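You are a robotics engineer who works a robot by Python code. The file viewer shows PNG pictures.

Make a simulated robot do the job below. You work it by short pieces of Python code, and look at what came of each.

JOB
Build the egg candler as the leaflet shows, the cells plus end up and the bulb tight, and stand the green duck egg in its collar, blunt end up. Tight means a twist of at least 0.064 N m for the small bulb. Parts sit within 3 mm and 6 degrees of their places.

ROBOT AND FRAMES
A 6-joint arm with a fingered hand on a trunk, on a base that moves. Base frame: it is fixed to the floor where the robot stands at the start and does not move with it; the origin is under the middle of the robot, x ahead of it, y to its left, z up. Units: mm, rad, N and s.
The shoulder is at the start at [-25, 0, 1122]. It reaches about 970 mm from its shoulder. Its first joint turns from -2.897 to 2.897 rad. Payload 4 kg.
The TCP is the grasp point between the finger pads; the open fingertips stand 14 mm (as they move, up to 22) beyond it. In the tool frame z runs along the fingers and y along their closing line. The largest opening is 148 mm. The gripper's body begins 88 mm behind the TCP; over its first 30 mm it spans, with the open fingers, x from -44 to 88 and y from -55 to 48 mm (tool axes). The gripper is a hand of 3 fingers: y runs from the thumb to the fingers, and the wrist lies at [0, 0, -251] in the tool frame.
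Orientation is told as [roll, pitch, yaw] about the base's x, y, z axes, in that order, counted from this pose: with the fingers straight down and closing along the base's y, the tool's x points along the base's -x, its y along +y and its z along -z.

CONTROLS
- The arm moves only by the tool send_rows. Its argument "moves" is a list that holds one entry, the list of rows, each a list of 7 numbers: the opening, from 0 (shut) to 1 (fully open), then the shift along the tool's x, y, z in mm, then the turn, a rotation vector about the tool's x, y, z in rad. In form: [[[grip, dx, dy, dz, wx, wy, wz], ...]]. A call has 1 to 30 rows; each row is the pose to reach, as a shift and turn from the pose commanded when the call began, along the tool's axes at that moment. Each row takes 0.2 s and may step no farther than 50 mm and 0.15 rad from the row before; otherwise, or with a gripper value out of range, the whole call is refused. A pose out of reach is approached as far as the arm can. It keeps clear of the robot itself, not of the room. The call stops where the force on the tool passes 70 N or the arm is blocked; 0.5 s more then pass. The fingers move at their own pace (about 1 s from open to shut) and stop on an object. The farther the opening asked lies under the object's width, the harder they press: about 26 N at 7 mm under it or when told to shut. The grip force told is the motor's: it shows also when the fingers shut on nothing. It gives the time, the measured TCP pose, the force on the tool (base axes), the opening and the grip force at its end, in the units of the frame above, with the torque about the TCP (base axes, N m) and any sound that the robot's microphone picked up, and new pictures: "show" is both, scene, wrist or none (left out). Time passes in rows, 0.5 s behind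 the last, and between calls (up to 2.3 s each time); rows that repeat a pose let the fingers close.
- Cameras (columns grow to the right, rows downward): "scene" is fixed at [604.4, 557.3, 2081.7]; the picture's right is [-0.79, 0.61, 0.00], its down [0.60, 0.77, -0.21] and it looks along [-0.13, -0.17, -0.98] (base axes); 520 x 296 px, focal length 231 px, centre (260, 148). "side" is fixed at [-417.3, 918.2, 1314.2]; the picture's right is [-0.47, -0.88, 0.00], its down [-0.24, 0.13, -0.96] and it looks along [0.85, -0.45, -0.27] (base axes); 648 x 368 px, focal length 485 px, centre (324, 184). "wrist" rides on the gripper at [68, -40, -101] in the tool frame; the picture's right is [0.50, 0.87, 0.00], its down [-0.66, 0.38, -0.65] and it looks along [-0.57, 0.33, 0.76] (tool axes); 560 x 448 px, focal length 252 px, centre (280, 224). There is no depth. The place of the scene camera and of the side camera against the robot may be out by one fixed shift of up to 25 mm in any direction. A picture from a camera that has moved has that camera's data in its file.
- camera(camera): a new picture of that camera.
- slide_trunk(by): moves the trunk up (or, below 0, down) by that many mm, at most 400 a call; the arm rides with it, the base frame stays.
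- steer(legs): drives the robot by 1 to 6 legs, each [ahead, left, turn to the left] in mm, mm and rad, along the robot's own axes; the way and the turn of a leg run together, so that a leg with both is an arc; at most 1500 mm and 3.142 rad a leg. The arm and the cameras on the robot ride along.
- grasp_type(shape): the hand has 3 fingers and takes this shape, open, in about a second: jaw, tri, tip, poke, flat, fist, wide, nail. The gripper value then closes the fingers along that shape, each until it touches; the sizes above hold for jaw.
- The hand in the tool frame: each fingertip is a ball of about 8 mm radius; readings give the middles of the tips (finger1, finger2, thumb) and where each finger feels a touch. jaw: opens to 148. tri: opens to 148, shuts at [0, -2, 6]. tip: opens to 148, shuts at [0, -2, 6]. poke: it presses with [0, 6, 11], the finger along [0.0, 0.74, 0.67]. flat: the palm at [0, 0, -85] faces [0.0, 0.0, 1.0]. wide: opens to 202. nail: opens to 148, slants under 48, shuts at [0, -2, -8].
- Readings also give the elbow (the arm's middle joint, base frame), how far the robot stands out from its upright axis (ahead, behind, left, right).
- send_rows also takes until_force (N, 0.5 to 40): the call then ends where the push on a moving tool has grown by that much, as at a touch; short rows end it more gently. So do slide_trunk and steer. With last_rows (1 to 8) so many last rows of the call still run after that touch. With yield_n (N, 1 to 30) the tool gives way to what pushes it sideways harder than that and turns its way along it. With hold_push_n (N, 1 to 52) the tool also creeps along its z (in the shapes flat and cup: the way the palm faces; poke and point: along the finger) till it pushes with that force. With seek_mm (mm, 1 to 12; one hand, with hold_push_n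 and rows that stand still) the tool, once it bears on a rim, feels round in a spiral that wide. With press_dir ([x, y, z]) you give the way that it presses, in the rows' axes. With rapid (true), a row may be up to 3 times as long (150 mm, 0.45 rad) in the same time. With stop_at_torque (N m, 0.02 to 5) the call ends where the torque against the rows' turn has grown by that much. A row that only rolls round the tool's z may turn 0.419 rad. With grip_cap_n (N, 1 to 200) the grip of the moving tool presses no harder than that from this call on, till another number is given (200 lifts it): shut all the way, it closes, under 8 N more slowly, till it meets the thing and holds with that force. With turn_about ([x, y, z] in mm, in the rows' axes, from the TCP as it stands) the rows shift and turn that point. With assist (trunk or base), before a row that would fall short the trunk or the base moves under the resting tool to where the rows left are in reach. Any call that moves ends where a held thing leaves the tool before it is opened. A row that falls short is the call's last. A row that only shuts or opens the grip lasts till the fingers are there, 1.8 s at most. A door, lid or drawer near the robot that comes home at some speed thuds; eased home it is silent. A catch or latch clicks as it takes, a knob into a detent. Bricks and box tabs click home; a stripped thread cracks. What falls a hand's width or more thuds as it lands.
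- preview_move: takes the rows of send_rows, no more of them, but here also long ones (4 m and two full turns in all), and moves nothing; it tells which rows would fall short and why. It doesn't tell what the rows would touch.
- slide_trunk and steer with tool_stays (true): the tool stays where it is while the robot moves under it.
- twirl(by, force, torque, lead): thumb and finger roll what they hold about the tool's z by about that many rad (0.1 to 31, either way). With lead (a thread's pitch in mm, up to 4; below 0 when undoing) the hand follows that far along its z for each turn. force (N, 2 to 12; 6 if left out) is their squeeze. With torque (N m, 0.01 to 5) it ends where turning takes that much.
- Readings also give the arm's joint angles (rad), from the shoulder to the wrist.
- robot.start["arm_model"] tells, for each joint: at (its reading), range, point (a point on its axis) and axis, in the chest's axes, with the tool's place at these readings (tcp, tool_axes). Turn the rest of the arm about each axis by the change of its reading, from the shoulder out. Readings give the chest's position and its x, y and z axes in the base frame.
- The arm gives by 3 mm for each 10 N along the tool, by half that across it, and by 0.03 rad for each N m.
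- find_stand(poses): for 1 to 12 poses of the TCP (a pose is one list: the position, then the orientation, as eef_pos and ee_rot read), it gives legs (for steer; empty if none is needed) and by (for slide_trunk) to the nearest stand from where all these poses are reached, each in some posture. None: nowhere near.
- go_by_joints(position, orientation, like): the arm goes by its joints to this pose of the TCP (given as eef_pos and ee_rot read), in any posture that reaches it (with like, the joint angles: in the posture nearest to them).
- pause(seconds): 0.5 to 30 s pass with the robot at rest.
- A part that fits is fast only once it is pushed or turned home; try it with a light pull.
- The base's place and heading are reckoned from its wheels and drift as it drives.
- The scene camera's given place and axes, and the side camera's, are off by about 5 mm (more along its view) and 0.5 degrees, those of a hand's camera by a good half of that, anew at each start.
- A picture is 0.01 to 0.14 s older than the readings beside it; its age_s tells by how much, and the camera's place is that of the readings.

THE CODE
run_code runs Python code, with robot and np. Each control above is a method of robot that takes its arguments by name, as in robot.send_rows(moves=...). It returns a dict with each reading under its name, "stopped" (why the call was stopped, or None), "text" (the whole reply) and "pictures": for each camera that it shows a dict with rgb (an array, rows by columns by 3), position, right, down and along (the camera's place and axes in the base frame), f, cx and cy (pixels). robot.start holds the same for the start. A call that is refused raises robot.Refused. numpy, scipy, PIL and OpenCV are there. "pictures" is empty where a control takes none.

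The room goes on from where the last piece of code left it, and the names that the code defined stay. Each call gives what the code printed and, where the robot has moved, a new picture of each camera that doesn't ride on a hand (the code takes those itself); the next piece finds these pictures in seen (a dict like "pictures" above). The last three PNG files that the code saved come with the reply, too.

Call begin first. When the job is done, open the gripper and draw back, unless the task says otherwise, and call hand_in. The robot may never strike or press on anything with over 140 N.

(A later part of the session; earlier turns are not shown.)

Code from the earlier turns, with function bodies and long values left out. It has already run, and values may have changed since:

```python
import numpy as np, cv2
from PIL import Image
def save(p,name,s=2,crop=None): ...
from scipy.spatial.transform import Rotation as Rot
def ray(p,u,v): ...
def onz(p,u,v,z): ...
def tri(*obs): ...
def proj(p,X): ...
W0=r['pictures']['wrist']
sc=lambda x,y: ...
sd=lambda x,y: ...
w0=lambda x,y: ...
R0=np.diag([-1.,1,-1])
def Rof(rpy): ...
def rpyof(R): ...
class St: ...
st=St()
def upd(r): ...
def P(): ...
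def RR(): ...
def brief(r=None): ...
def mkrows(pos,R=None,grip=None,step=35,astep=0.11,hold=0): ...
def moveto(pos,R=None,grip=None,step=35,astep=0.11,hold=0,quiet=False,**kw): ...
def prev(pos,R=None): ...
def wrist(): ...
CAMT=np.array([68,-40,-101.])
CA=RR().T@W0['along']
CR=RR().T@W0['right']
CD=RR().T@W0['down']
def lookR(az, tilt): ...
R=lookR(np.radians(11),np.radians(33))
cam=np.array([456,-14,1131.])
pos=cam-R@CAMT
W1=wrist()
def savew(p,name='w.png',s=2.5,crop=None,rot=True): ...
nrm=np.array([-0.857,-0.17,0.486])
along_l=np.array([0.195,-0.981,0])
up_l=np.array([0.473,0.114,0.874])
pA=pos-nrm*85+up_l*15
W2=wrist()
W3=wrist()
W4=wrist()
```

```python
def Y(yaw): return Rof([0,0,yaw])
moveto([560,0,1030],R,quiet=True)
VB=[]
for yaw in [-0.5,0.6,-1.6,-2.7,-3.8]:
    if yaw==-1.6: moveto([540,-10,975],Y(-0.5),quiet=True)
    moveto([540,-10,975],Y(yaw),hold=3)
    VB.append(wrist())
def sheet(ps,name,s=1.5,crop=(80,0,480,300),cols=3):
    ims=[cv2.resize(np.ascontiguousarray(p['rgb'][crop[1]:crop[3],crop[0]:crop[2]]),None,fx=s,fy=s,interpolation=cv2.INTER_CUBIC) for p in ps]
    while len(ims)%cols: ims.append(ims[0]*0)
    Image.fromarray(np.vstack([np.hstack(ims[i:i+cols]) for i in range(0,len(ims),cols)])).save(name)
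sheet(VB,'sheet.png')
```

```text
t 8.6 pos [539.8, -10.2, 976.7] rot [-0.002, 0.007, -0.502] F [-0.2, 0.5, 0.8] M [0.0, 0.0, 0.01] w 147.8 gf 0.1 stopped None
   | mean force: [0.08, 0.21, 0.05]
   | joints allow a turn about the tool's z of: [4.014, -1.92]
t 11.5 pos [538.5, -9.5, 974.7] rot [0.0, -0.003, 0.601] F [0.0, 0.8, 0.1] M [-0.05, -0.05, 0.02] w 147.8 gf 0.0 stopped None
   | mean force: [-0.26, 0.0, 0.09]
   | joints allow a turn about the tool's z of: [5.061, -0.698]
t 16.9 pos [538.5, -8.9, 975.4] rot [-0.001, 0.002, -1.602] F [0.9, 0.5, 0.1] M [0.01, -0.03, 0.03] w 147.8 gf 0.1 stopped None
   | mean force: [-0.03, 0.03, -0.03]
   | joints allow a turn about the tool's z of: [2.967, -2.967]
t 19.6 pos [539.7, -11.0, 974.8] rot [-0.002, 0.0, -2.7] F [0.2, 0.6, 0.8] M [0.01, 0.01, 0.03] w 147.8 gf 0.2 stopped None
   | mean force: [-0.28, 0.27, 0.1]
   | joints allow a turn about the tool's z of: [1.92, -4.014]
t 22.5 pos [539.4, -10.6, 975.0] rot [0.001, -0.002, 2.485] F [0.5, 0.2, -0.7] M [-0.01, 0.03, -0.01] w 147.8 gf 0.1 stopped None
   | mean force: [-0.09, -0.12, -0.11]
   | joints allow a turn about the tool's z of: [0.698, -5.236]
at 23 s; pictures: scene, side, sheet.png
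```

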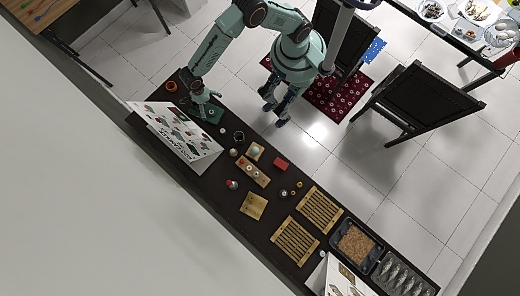

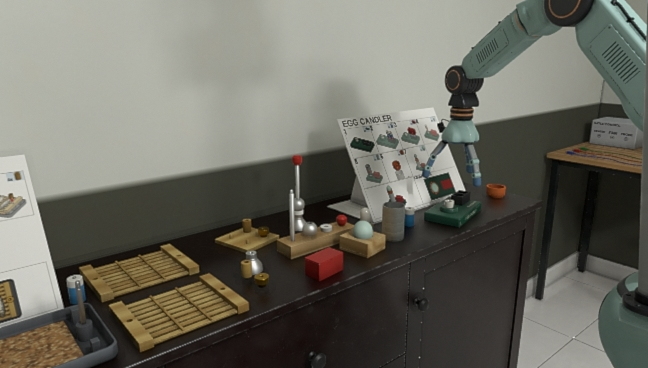

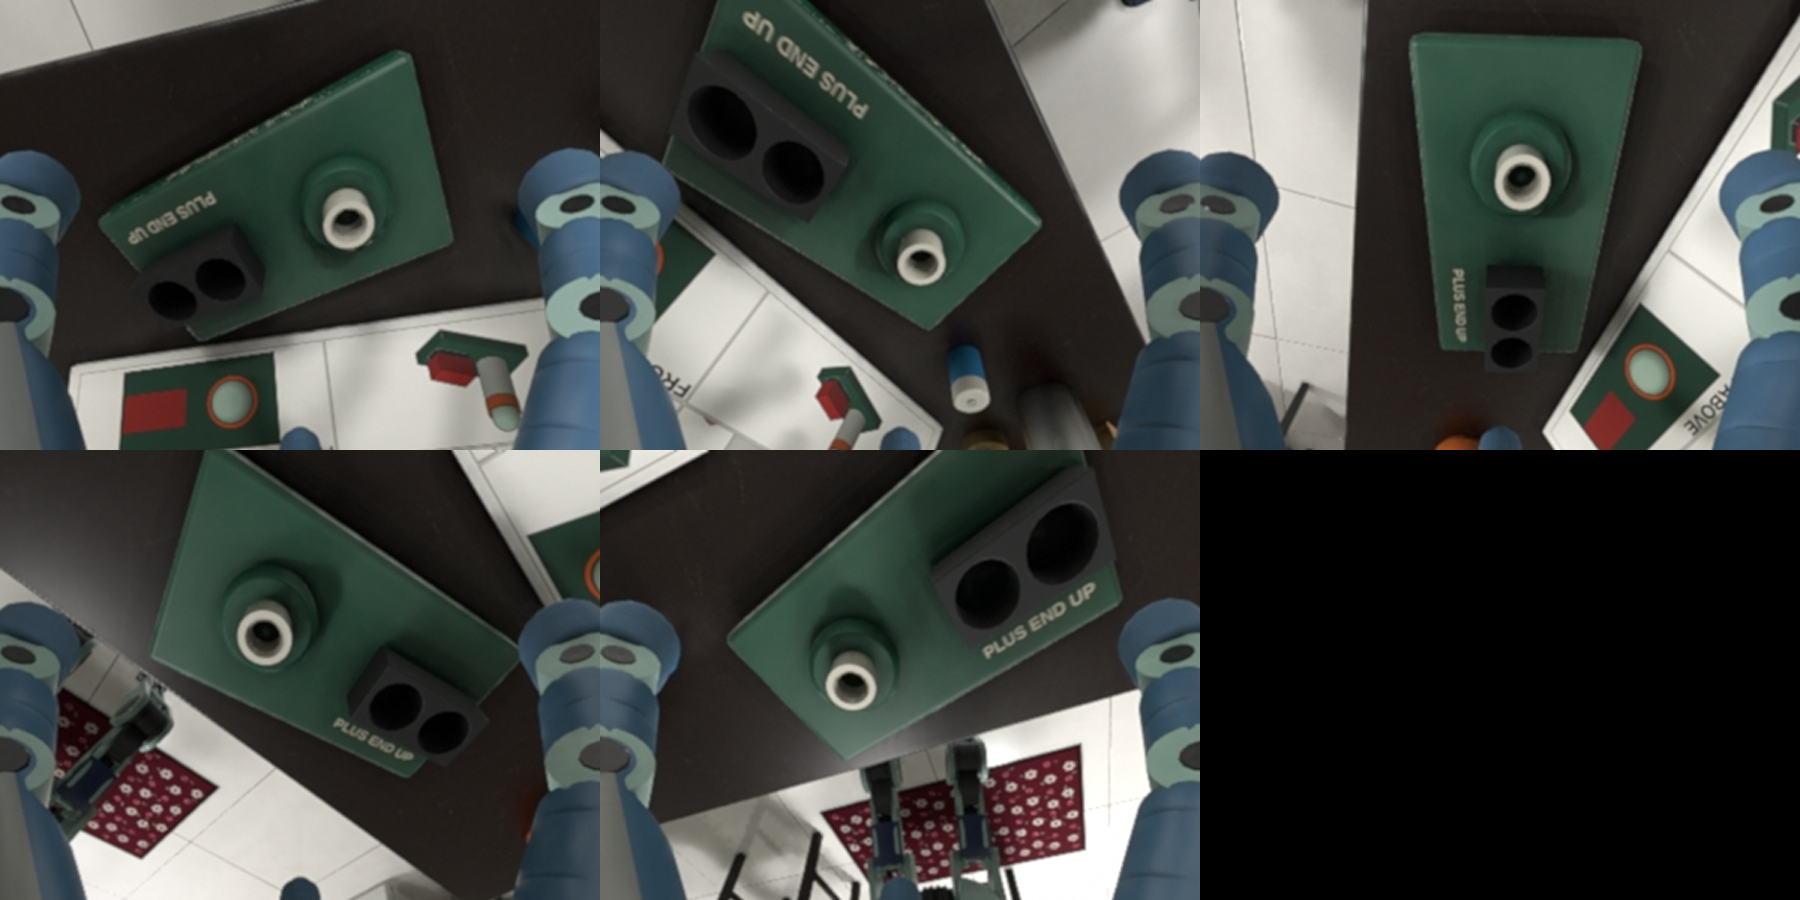

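```python
def sh(i,x,y,ps,s=1.5,crop=(80,0,480,300),cols=3):
    w=(crop[2]-crop[0])*s;h=(crop[3]-crop[1])*s
    return (ps[i],crop[0]+(x-(i%cols)*w)/s,crop[1]+(y-(i//cols)*h)/s)
feat=dict(sock=[(348,223),(921,262),(1522,184),(265,638),(851,688)],w1=[(220,279),(793,172),(1515,311),(395,706),(987,594)],w2=[(172,301),(722,123),(1511,353),(443,732),(1062,544)])
for n,f in feat.items():
    print(n,*tri(*[sh(i,*xy,VB) for i,xy in enumerate(f)]))
moveto([535,0,935],Y(-3.2),hold=3,quiet=True); VB.append(wrist())
moveto([535,-10,935],Y(-2.1),hold=3,quiet=True); VB.append(wrist())
moveto([535,-20,935],Y(-0.9),hold=3,quiet=True); VB.append(wrist())
moveto([535,-20,935],Y(0.2),hold=3,quiet=True); VB.append(wrist())
moveto([545,-20,1050],Y(0.0),hold=3,quiet=True); VB.append(wrist())
moveto([545,0,1050],Y(-2.0),hold=3); VB.append(wrist())
sheet(VB[5:],'sheet.png')
```

```text
sock [537.5  13.4 904.3] [1.5, 0.6, 1.7, 0.9, 1.4]
w1 [570.8 -51.7 902.3] [1.2, 0.4, 1.6, 1.5, 0.9]
w2 [585.1 -80.2 903.2] [0.9, 0.3, 1.3, 1.4, 1.2]
t 38.9 pos [542.2, 0.5, 1050.2] rot [-0.001, -0.005, -2.0] F [-0.1, 0.0, 0.1] M [0.0, 0.02, 0.01] w 147.8 gf 0.0 stopped None
   | mean force: [-0.32, -0.05, -0.29]
   | joints allow a turn about the tool's z of: [2.443, -3.316]
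at 39 s; pictures: scene, side, sheet.png
```

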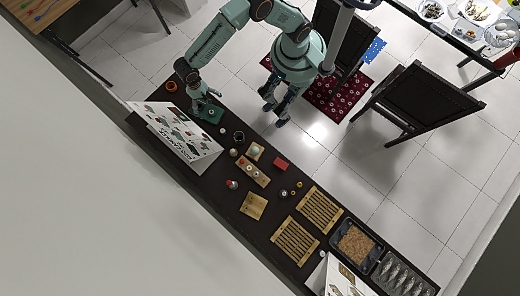

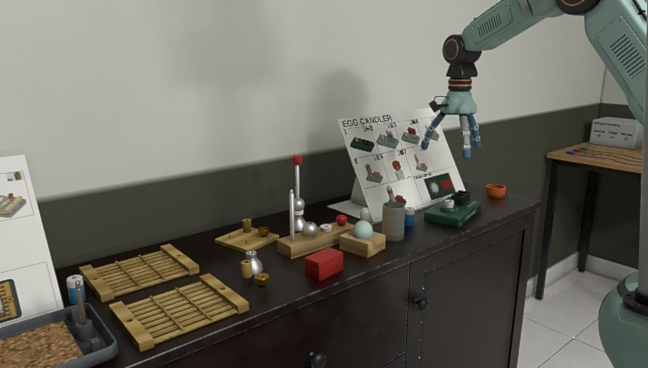

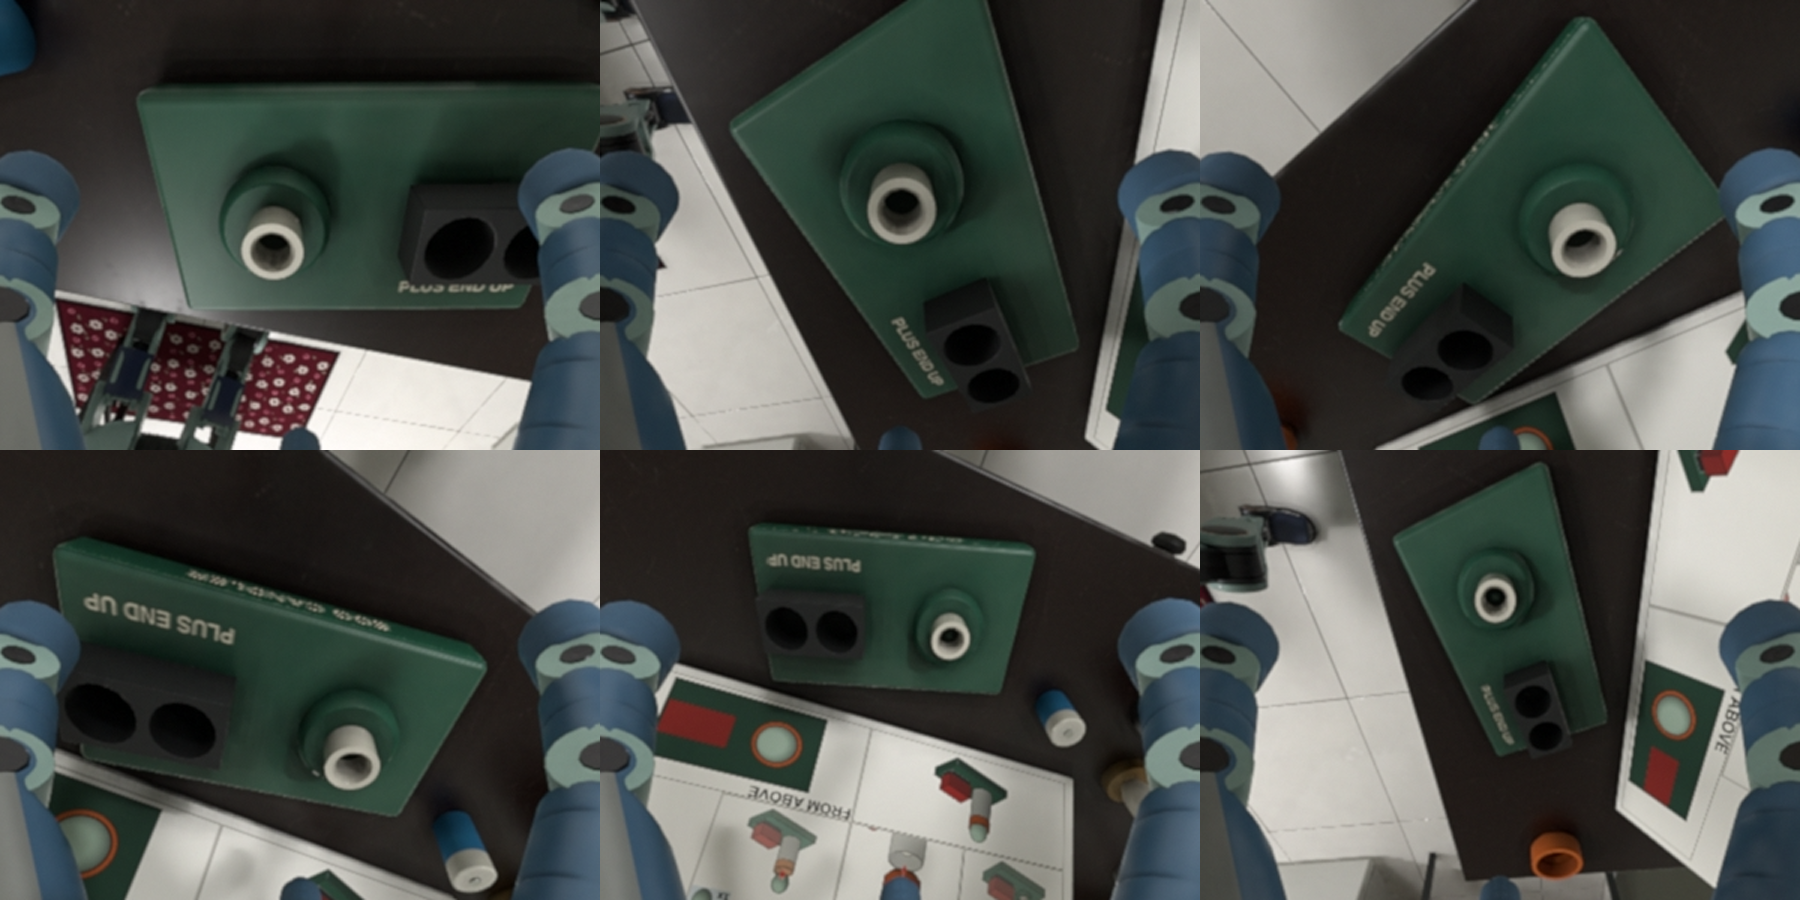

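```python
from scipy.optimize import least_squares
from scipy.ndimage import map_coordinates, gaussian_filter
CAL=np.zeros(8) # dpos(3, cam axes), drot(3), df, k1
def camof(p,cal=None):
    cal=CAL if cal is None else cal
    A=np.stack([p['right'],p['down'],p['along']],1)
    U,_,Vt=np.linalg.svd(A);A=U@Vt
    return np.array(p['position'])+A@cal[:3],A@Rot.from_rotvec(cal[3:6]).as_matrix(),p['f']*(1+cal[6]),cal[7]
def wproj(p,X,cal=None):
    o,A,f,k=camof(p,cal); c=(np.array(X,float)-o)@A
    x=c[...,:2]/c[...,2:3]; x=x*(1+k*(x**2).sum(-1,keepdims=True))
    return x*f+np.array([p['cx'],p['cy']])
def wray(p,u,v,cal=None):
    o,A,f,k=camof(p,cal); xd=(np.array([u,v])-np.array([p['cx'],p['cy']]))/f; x=xd.copy()
    for _ in range(5): x=xd/(1+k*(x@x))
    d=A@np.array([x[0],x[1],1]); return o,d/np.linalg.norm(d)
def wonz(p,u,v,z):
    o,d=wray(p,u,v); return o+d*(z-o[2])/d[2]
def wtri(*obs):
    A=np.zeros((3,3));b=np.zeros(3);rs=[]
    for p,u,v in obs:
        o,d=wray(p,u,v);M=np.eye(3)-np.outer(d,d);A+=M;b+=M@o;rs.append((o,M))
    x=np.linalg.solve(A,b)
    return x,[round(float(np.linalg.norm(M@(x-o))),1) for o,M in rs]
def circ(c,r,th): return np.stack([c[0]+r*np.cos(th),c[1]+r*np.sin(th),c[2]+0*th],-1)
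def gray(p):
    if 'g' not in p: p['g']=gaussian_filter(np.sqrt(p['rgb'].astype(float).mean(2)+4),0.6)
    return p['g']
def edges(p,c,r,sign,win=4,n=48,thr=0.1,img=None):
    # sign=+1: brighter outside. pixel coords have pixel centres at +0.5
    g=gray(p) if img is None else img
    th=np.arange(n)*2*np.pi/n
    a=wproj(p,circ(c,r,th)); t=wproj(p,circ(c,r,th+0.01))-a; nn=np.stack([t[:,1],-t[:,0]],1); nn/=np.linalg.norm(nn,axis=1)[:,None]
    out=wproj(p,circ(c,r+0.5,th))-a; nn*=np.sign((nn*out).sum(1))[:,None]
    s=np.arange(-win,win+.01,0.25); res=[]
    for i in range(n):
        q=a[i]+s[:,None]*nn[i]
        if q.min()<2 or q[:,0].max()>557 or q[:,1].max()>445: continue
        v=map_coordinates(g,[q[:,1]-.5,q[:,0]-.5],order=3,prefilter=False); d=np.gradient(v,0.25); d=d*sign if sign else np.abs(d)
        j=int(np.argmax(d))
        if j in(0,len(s)-1) or d[j]<thr: continue
        off=0.5*(d[j-1]-d[j+1])/(d[j-1]-2*d[j]+d[j+1]-1e-9)
        res.append((th[i],*(a[i]+(s[j]+off*.25)*nn[i]),*nn[i]))
    return np.array(res).reshape(-1,5)
def overlay(p,curves,name=None,s=4,crop=(80,0,480,300),pts=(),gam=1.0):
    a=p['rgb'][crop[1]:crop[3],crop[0]:crop[2]]
    a=(255*(a/255.)**gam).astype(np.uint8)
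    im=cv2.resize(np.ascontiguousarray(a),None,fx=s,fy=s,interpolation=cv2.INTER_CUBIC)
    for C in curves:
        q=(wproj(p,C)-crop[:2])*s-0.5
        cv2.polylines(im,[np.round(q*8).astype(np.int32)],False,(255,255,0),1,cv2.LINE_AA,3)
    for q in pts: cv2.circle(im,tuple(int(x) for x in (np.array(q)-crop[:2])*s),1,(255,0,0),-1)
    if name: Image.fromarray(im).save(name)
    return im
TH=np.linspace(0,2*np.pi,61)
# rough calibration from hand-picked centres
f2=dict(sock=[(272,250),(902,210),(1582,247),(352,765),(950,640),(1495,602)],w1=[(459,248),(970,344),(1464,349),(182,730),(837,632),(1532,701)],w2=[None,(993,385),(1427,383),(100,713),(786,628),(1544,736)])
obs=[]
for k,n in enumerate(feat):
    obs+=[(k,)+sh(i,*xy,VB) for i,xy in enumerate(feat[n])]+[(k,)+sh(i,*xy,VB[5:]) for i,xy in enumerate(f2[n]) if xy]
def fun(x):
    cal=np.r_[x[:6],0,0]
    return np.concatenate([wproj(p,x[6+3*k:9+3*k],cal)-[u,v] for k,p,u,v in obs]+[x[:3]/5,x[3:6]/0.01])
x0=np.r_[np.zeros(6),537.5,13.4,904.3,570.8,-51.7,902.3,585.1,-80.2,903.2]
s=least_squares(fun,x0,x_scale=np.r_[1,1,1,.01,.01,.01,np.ones(9)]); np.set_printoptions(precision=3)
print(s.x,np.sqrt(np.mean(s.fun**2))); CAL[:6]=s.x[:6]
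sock,w1,w2=s.x[6:9],s.x[9:12],s.x[12:15]
ims=[overlay(p,[circ(sock,12,TH),circ(sock,8,TH),circ(w1,14,TH),circ(w2,14,TH)],s=2.2,gam=0.6) for p in [VB[1],VB[4],VB[6],VB[8]]]
Image.fromarray(np.vstack([np.hstack(ims[:2]),np.hstack(ims[2:])])).save('o.png')
```

```text
[  0.417   1.716   1.368   0.007  -0.001   0.    537.542  12.881 905.62
 569.959 -51.306 904.075 584.423 -79.56  903.9  ] 0.9598072588957938
at 39 s; pictures: o.png
```

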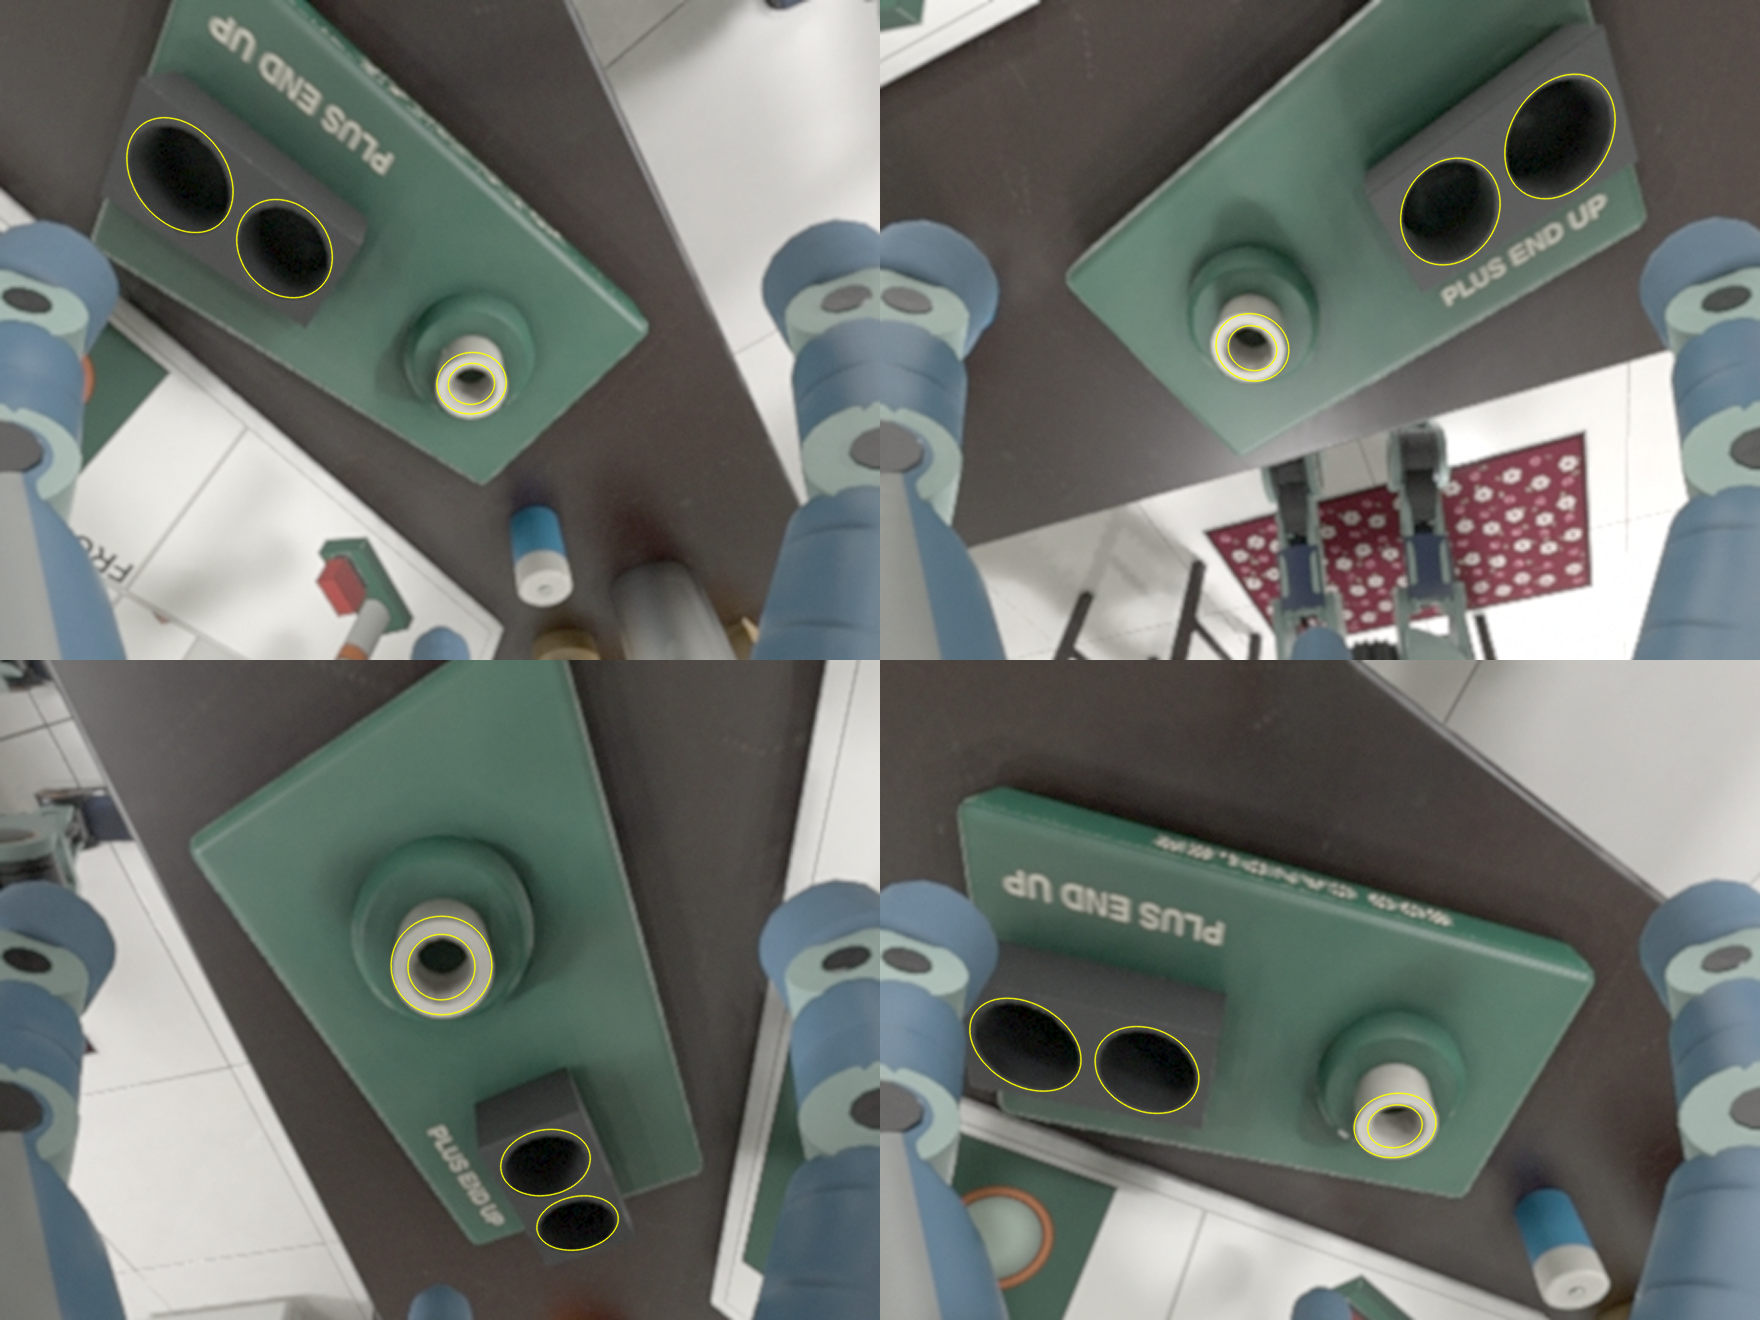

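```python
def fitcal(views,circs,fitc=True,it=3,win=3,robust=0.5):
    # circs: list of [x,y,z,r,sign]
    global CAL
    circs=np.array(circs,float)
    for _ in range(it):
        E=[(p,k,edges(p,c[:3],c[3],c[4],win=win)) for p in views for k,c in enumerate(circs)]
        E=[e for e in E if len(e[2])>5]
        def fun(x):
            cal=np.r_[x[:6],0,x[7]] if fitc else CAL
            out=[]
            for p,k,e in E:
                c=x[8+4*k:12+4*k]
                out.append(((wproj(p,circ(c[:3],c[3],e[:,0]),cal)-e[:,1:3])*e[:,3:5]).sum(1))
            return np.concatenate(out+[(x[:3])/2.5*1.0,x[3:6]/0.006*1.0,[x[6]*100,x[7]/0.03]])
        x0=np.r_[CAL,circs[:,:4].ravel()]
        s=least_squares(fun,x0,loss='soft_l1',f_scale=robust,x_scale=np.r_[1,1,1,.01,.01,.01,.01,.01,np.ones(4*len(circs))])
        if fitc: CAL=np.r_[s.x[:6],0,s.x[7]]
        circs[:,:4]=s.x[8:].reshape(-1,4)
    print('rms',np.sqrt(np.mean(s.fun[:-8]**2)),'med',np.median(np.abs(s.fun[:-8])),'n',len(s.fun))
    return circs
C=fitcal(VB,[[*sock,7.7,1],[*w1,13.7,1],[*w2,13.7,1]])
print(CAL*np.r_[1,1,1,1000,1000,1000,1,1]);print(C)
for p in VB:
    c=fitcal([p],C[:1],fitc=False,it=1) if False else None
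    e=edges(p,C[0,:3],C[0,3],1)
    res=((wproj(p,circ(C[0,:3],C[0,3],e[:,0]))-e[:,1:3])*e[:,3:5]).sum(1)
    print(np.linalg.lstsq(np.c_[e[:,3:5],np.ones(len(e))],res,rcond=None)[0])
ims=[overlay(p,[circ(c[:3],c[3],TH) for c in C]+[circ(C[0,:3],12,TH),circ(C[0,:3]-[0,0,20],22,TH)],s=2.2,gam=0.6) for p in [VB[1],VB[4],VB[6],VB[8]]]
Image.fromarray(np.vstack([np.hstack(ims[:2]),np.hstack(ims[2:])])).save('o.png')
```

```text
rms 0.971190614210424 med 0.669855137952496 n 1496
[ 1.4    2.536  0.29  11.186 -7.699  2.81   0.     0.032]
[[536.95   12.995 907.586   7.463   1.   ]
 [569.436 -51.077 906.298  12.675   1.   ]
 [583.266 -78.627 906.216  12.677   1.   ]]
[-0.294  1.703  0.553]
[-0.623  0.482  0.589]
[-0.866 -0.477  1.1  ]
[ 0.984 -0.6   -0.104]
[ 1.641  1.364 -0.354]
[-1.64  -0.255 -0.514]
[-0.257 -0.033  0.174]
[-0.875 -1.097  0.991]
[-1.013  1.338 -0.271]
[-1.126  1.212  0.65 ]
[0.209 0.248 1.018]
at 39 s; pictures: o.png
```

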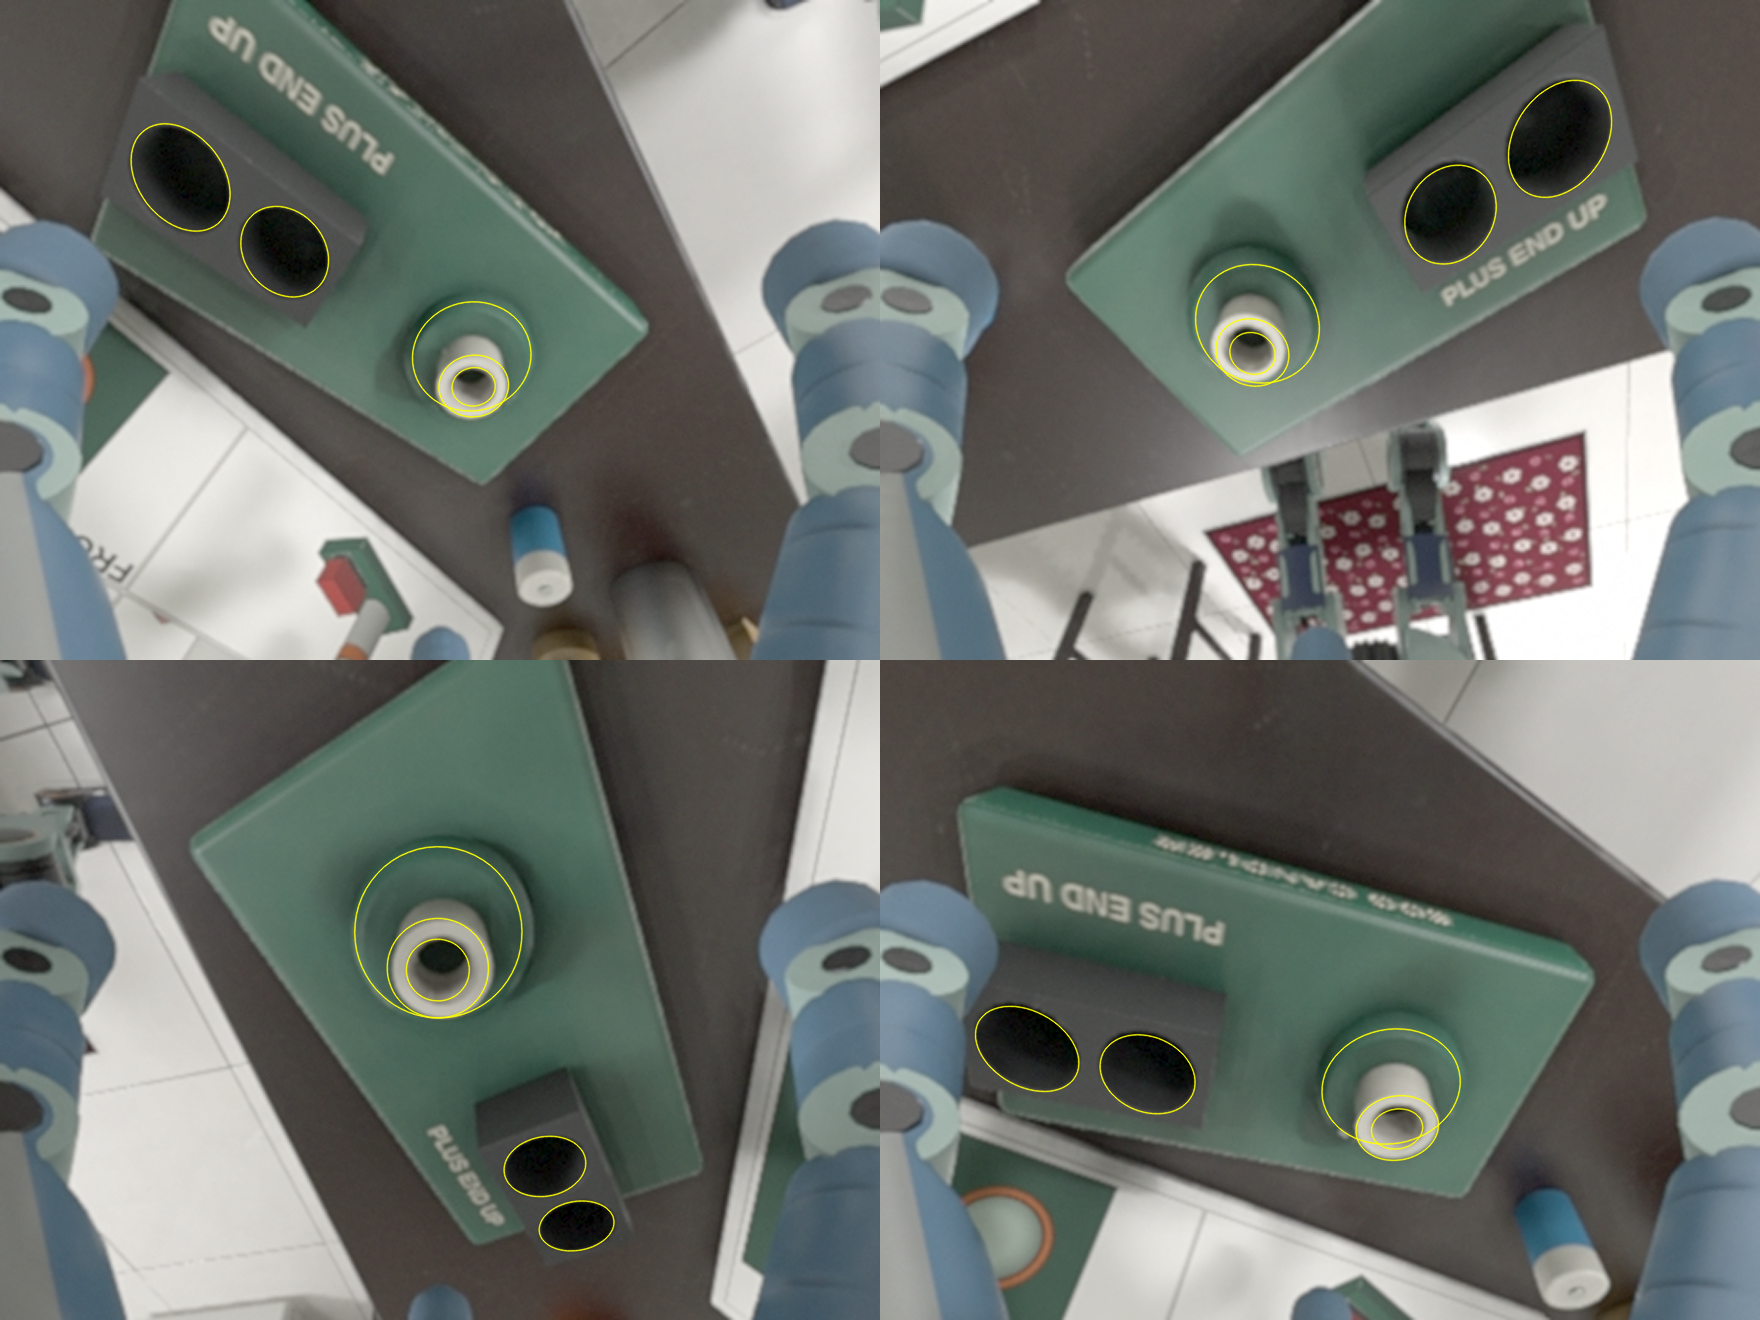

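```python
CAL=np.array([0.417,1.716,1.368,0.007,-0.001,0,0,0.])
def grip(g,n=1,**kw):
    st.grip=g
    return upd(robot.send_rows(moves=[[[float(g),0,0,0,0,0,0]]*n],**kw))
FP=[]
for g in [0.6,0.4,0.3,0.18,0.0]:
    r=grip(g); print(g,r['width'],r['gripper_force'],r['fingertips'],r['eef_pos'],r['ee_rot'])
    p=wrist(); p['tips']=np.array(r['fingertips']); FP.append(p)
def t2b(p,X): return p['tcp']+np.array(X,float)@p['R'].T
def ball(p,c,r):
    o=camof(p)[0]; d=c-o; d/=np.linalg.norm(d); a=np.cross(d,[0.3,0.2,1]); a/=np.linalg.norm(a); b=np.cross(d,a)
    return c+r*(np.cos(TH)[:,None]*a+np.sin(TH)[:,None]*b)
ims=[overlay(p,[ball(p,t2b(p,t),8) for t in p['tips']],s=2,crop=(80,100,480,400)) for p in FP[1:]]
Image.fromarray(np.vstack([np.hstack(ims[:2]),np.hstack(ims[2:])])).save('o.png')
```

```text
0.6 88.2 0.1 [[44.7, 25.9, 6.1], [-44.0, 26.1, 6.5], [0.1, -52.8, 6.0]] [542.2, 0.5, 1050.3] [-0.001, -0.005, -2.0]
0.4 58.7 0.0 [[32.1, 17.8, 6.8], [-32.3, 18.3, 6.4], [-0.2, -36.5, 5.9]] [542.2, 0.5, 1050.2] [-0.001, -0.005, -2.0]
0.3 42.7 0.0 [[22.5, 13.0, 4.1], [-22.0, 12.6, 4.2], [-1.5, -25.8, 4.9]] [542.2, 0.5, 1050.3] [-0.001, -0.005, -2.0]
0.18 24.3 0.1 [[13.4, 8.1, 3.8], [-14.2, 7.0, 3.4], [0.3, -16.9, 4.5]] [542.2, 0.5, 1050.2] [-0.001, -0.005, -2.0]
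0.0 0.1 25.9 [[4.9, 3.4, 6.4], [-4.8, 4.2, 5.0], [0.1, -4.9, 5.1]] [542.2, 0.5, 1050.3] [-0.001, -0.005, -2.0]
at 46 s; pictures: scene, side, o.png
```

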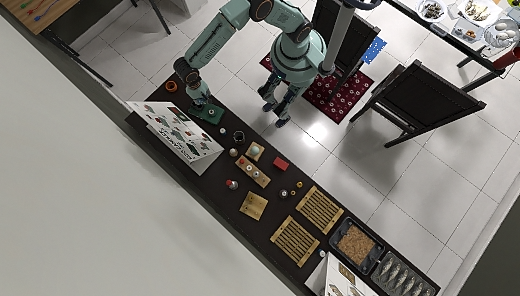

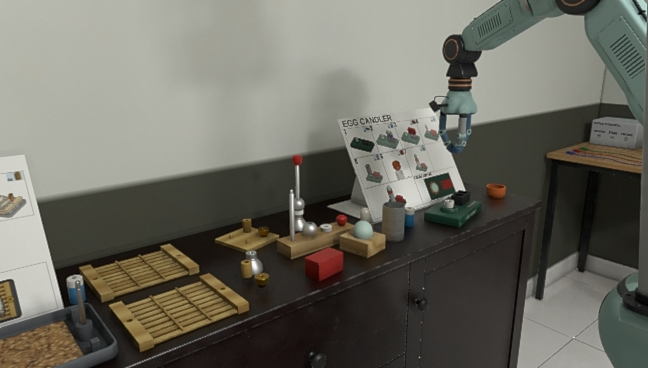

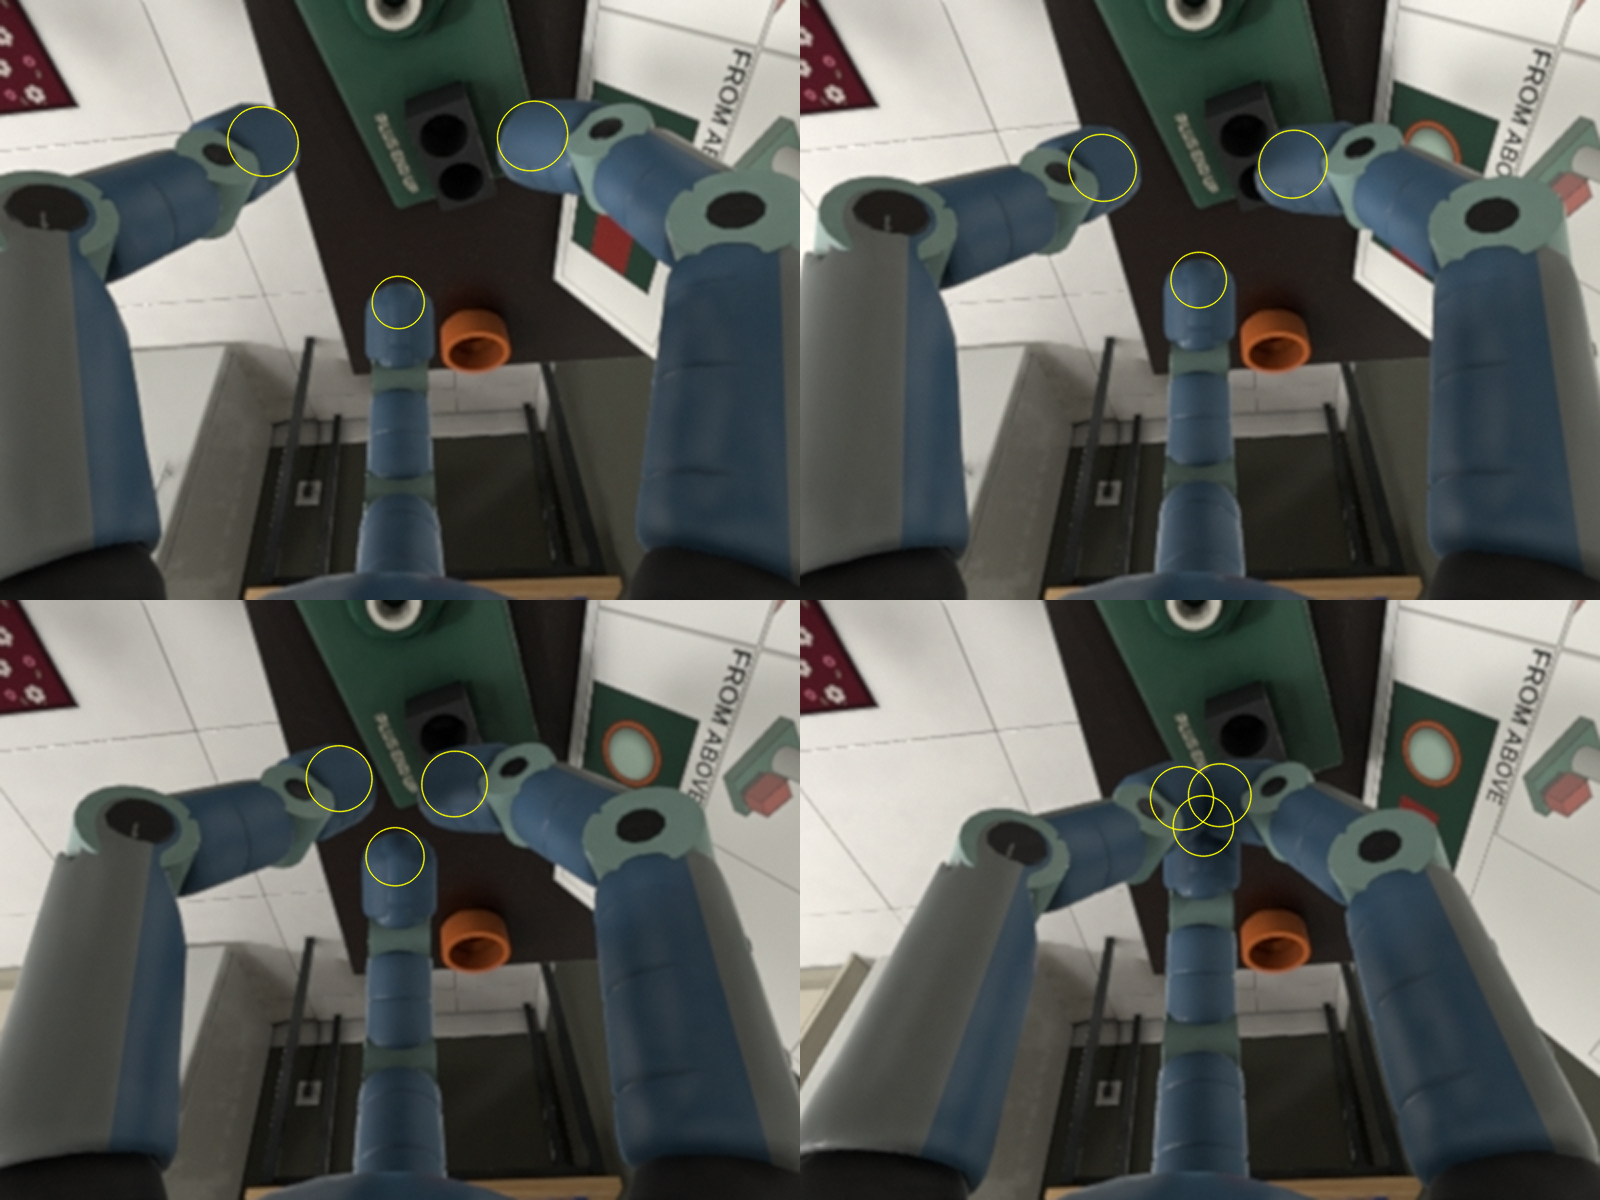

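```python
np.set_printoptions(precision=1)
grip(1.0)
moveto([520,170,1030],Y(-2.0),hold=3); VC=[wrist()]
moveto([520,190,1020],Y(-0.6),hold=3); VC.append(wrist())
moveto([520,220,1020],Y(0.6),hold=3); VC.append(wrist())
moveto([490,300,1030],Y(0.6),hold=3); VC.append(wrist())
moveto([470,320,1030],Y(-0.8),hold=3); VC.append(wrist())
moveto([460,330,1030],Y(-2.2),hold=3); VC.append(wrist())
sheet(VC,'sheet.png')
```

```text
t 48.7 pos [519.0, 166.4, 1030.7] rot [0.003, 0.001, -2.001] F [-0.6, 0.2, 0.1] M [-0.04, 0.01, 0.01] w 147.7 gf 0.0 stopped None
   | mean force: [0.17, 0.46, 0.06]
   | joints allow a turn about the tool's z of: [2.094, -3.665]
t 52.0 pos [521.3, 194.6, 1017.9] rot [0.004, -0.002, -0.599] F [-0.4, -0.5, -1.2] M [-0.03, 0.02, 0.0] w 147.7 gf 0.1 stopped None
   | mean force: [0.51, -0.38, -0.24]
   | joints allow a turn about the tool's z of: [3.491, -2.269]
t 54.9 pos [522.1, 220.0, 1019.5] rot [-0.001, 0.006, 0.596] F [0.7, 0.6, 1.2] M [0.0, -0.01, -0.01] w 147.7 gf 0.1 stopped None
   | mean force: [-0.32, 0.04, 0.24]
   | joints allow a turn about the tool's z of: [4.712, -1.222]
t 56.2 pos [486.6, 299.6, 1030.8] rot [0.003, -0.003, 0.602] F [-0.5, 0.5, -0.5] M [0.0, 0.0, 0.04] w 147.7 gf 0.1 stopped None
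   | mean force: [0.11, 0.33, -0.19]
   | joints allow a turn about the tool's z of: [4.538, -1.396]
t 59.5 pos [472.9, 319.1, 1030.8] rot [0.0, 0.004, -0.801] F [-0.7, -0.2, -0.7] M [0.02, 0.0, 0.02] w 147.7 gf 0.2 stopped None
   | mean force: [0.28, 0.18, -0.11]
   | joints allow a turn about the tool's z of: [3.142, -2.793]
t 62.8 pos [460.6, 332.3, 1029.3] rot [0.005, -0.001, -2.198] F [0.0, 0.7, -0.1] M [0.03, 0.01, 0.05] w 147.7 gf 0.0 stopped None
   | mean force: [0.32, -0.1, -0.34]
   | joints allow a turn about the tool's z of: [1.571, -4.189]
at 63 s; pictures: scene, side, sheet.png
```

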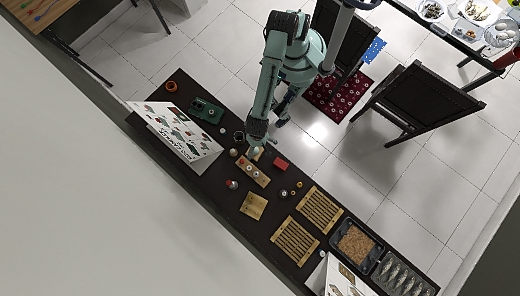

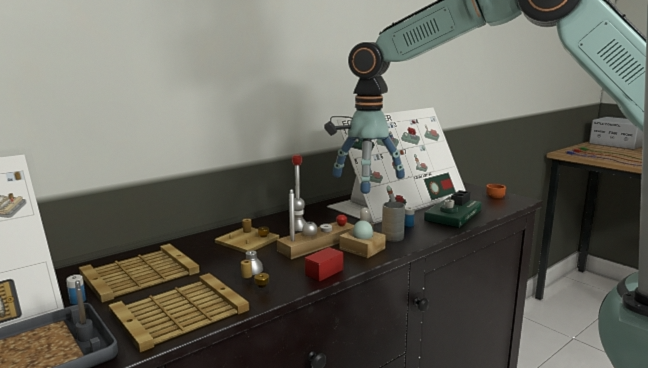

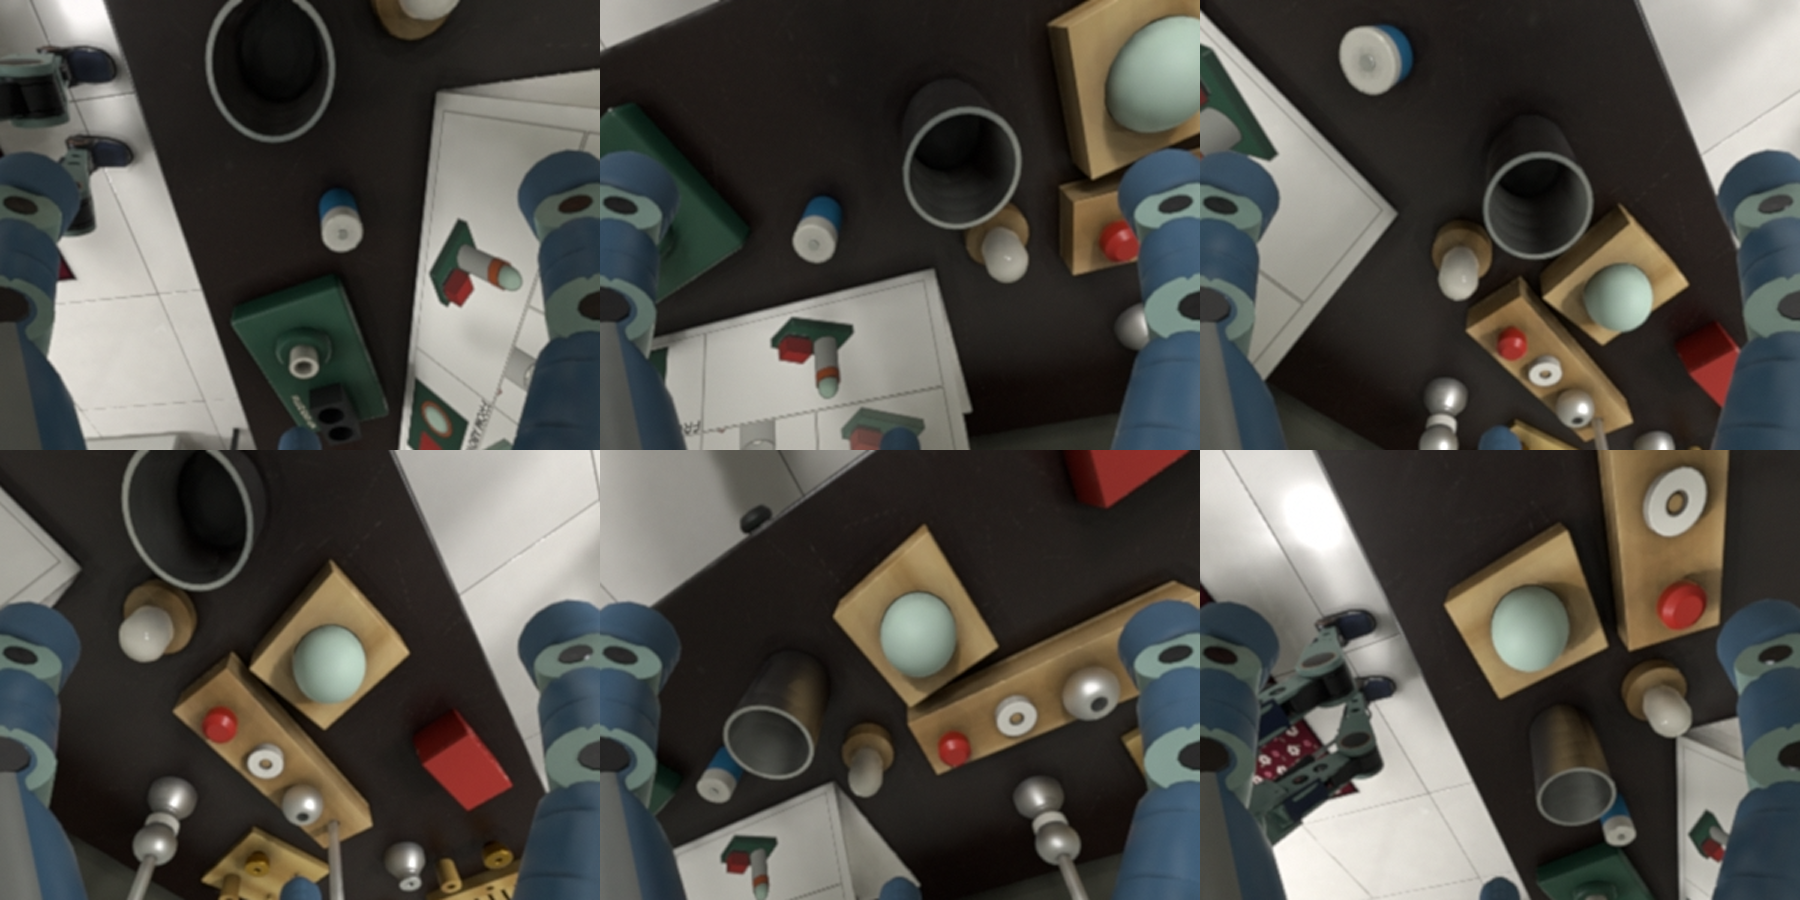

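```python
S=lambda i,x,y: sh(i,x,y,VC)
cell1,e=wtri(S(0,342,233),S(1,814,244),S(2,1370,62),S(4,714,789),S(5,1620,833),sh(4,1066,733,VB[5:]),sh(3,474,879,VB[5:]),sh(1,971,401,VB));print('cell nub',cell1,e)
tube,e=wtri(S(1,962,167),S(2,1537,205),S(4,769,741),S(5,1576,796));print('tube',tube,e)
egg,e=wtri(S(2,1618,297),S(3,329,664),S(4,918,634),S(5,1530,628));print('egg',egg,e)
bulb,e=wtri(S(1,1007,261),S(2,1459,280),S(3,145,635),S(4,865,779),S(5,1668,714));print('bulb',bulb,e)
print('red knob',*wtri(S(1,1118,241),S(2,1512,345),S(3,220,725),S(4,955,749),S(5,1681,606)))
print('egg block corners',wtri(S(2,1688,285),S(3,409,652),S(4,925,527)),wtri(S(2,1603,343),S(3,325,728),S(4,998,646),S(5,1565,530)),wtri(S(2,1543,297),S(3,250,669),S(4,913,705),S(5,1608,646)))
print('leaflet corner',wtri(S(0,437,92),S(1,934,269),S(2,1397,214),S(3,80,569),S(4,835,783)))
def fitring(views,c,r,half=1.0,it=3):
    # bright thin ring: inner edge (brighter outside) and outer edge (darker outside)
    c=np.array(c,float);ri,ro=r-half,r+half
    for _ in range(it):
        E=[(p,k,edges(p,c,rr,sg,win=3,thr=0.3)) for p in views for k,(rr,sg) in enumerate([(ri,1),(ro,-1)])]
        f=lambda x:np.concatenate([((wproj(p,circ(x[:3],x[3+k],e[:,0]))-e[:,1:3])*e[:,3:5]).sum(1) for p,k,e in E if len(e)])
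        s=least_squares(f,np.r_[c,ri,ro],loss='soft_l1',f_scale=0.5); c=s.x[:3];ri,ro=s.x[3:]
    return c,ri,ro,np.median(np.abs(s.fun))
print(fitring(VC,tube,26))
ims=[overlay(p,[circ(tube,26,TH),circ(cell1-[0,0,1.5],13,TH),circ(cell1-[0,0,50],13,TH),ball(p,egg,22),ball(p,bulb,12)],s=2.2) for p in [VC[1],VC[2],VC[3],VC[4]]]
Image.fromarray(np.vstack([np.hstack(ims[:2]),np.hstack(ims[2:])])).save('o.png')
```

```text
cell nub [552.  137.8 896.3] [1.7, 1.7, 1.5, 0.8, 1.8, 0.7, 0.1, 0.8]
tube [502.6 225.4 933.3] [0.8, 0.1, 1.0, 0.4]
egg [478.6 329.7 892.7] [0.5, 0.7, 0.4, 0.2]
bulb [572.6 262.3 899.1] [1.8, 1.1, 1.3, 1.6, 2.0]
red knob [566.8 334.6 896.1] [3.0, 1.2, 0.9, 1.8, 0.7]
egg block corners (array([428.4, 347.4, 885.4]), [0.7, 0.4, 0.9]) (array([501.5, 377.1, 885.3]), [1.0, 0.1, 1.7, 0.8]) (array([529. , 312.1, 885.3]), [0.8, 0.2, 1.8, 1.3])
leaflet corner (array([602.9, 216.6, 855.2]), [2.1, 1.1, 1.1, 0.5, 2.2])
(array([503. , 226.6, 937.5]), np.float64(24.294913790118947), np.float64(27.388377626509786), np.float64(0.5871903944676851))
at 63 s; pictures: o.png
```

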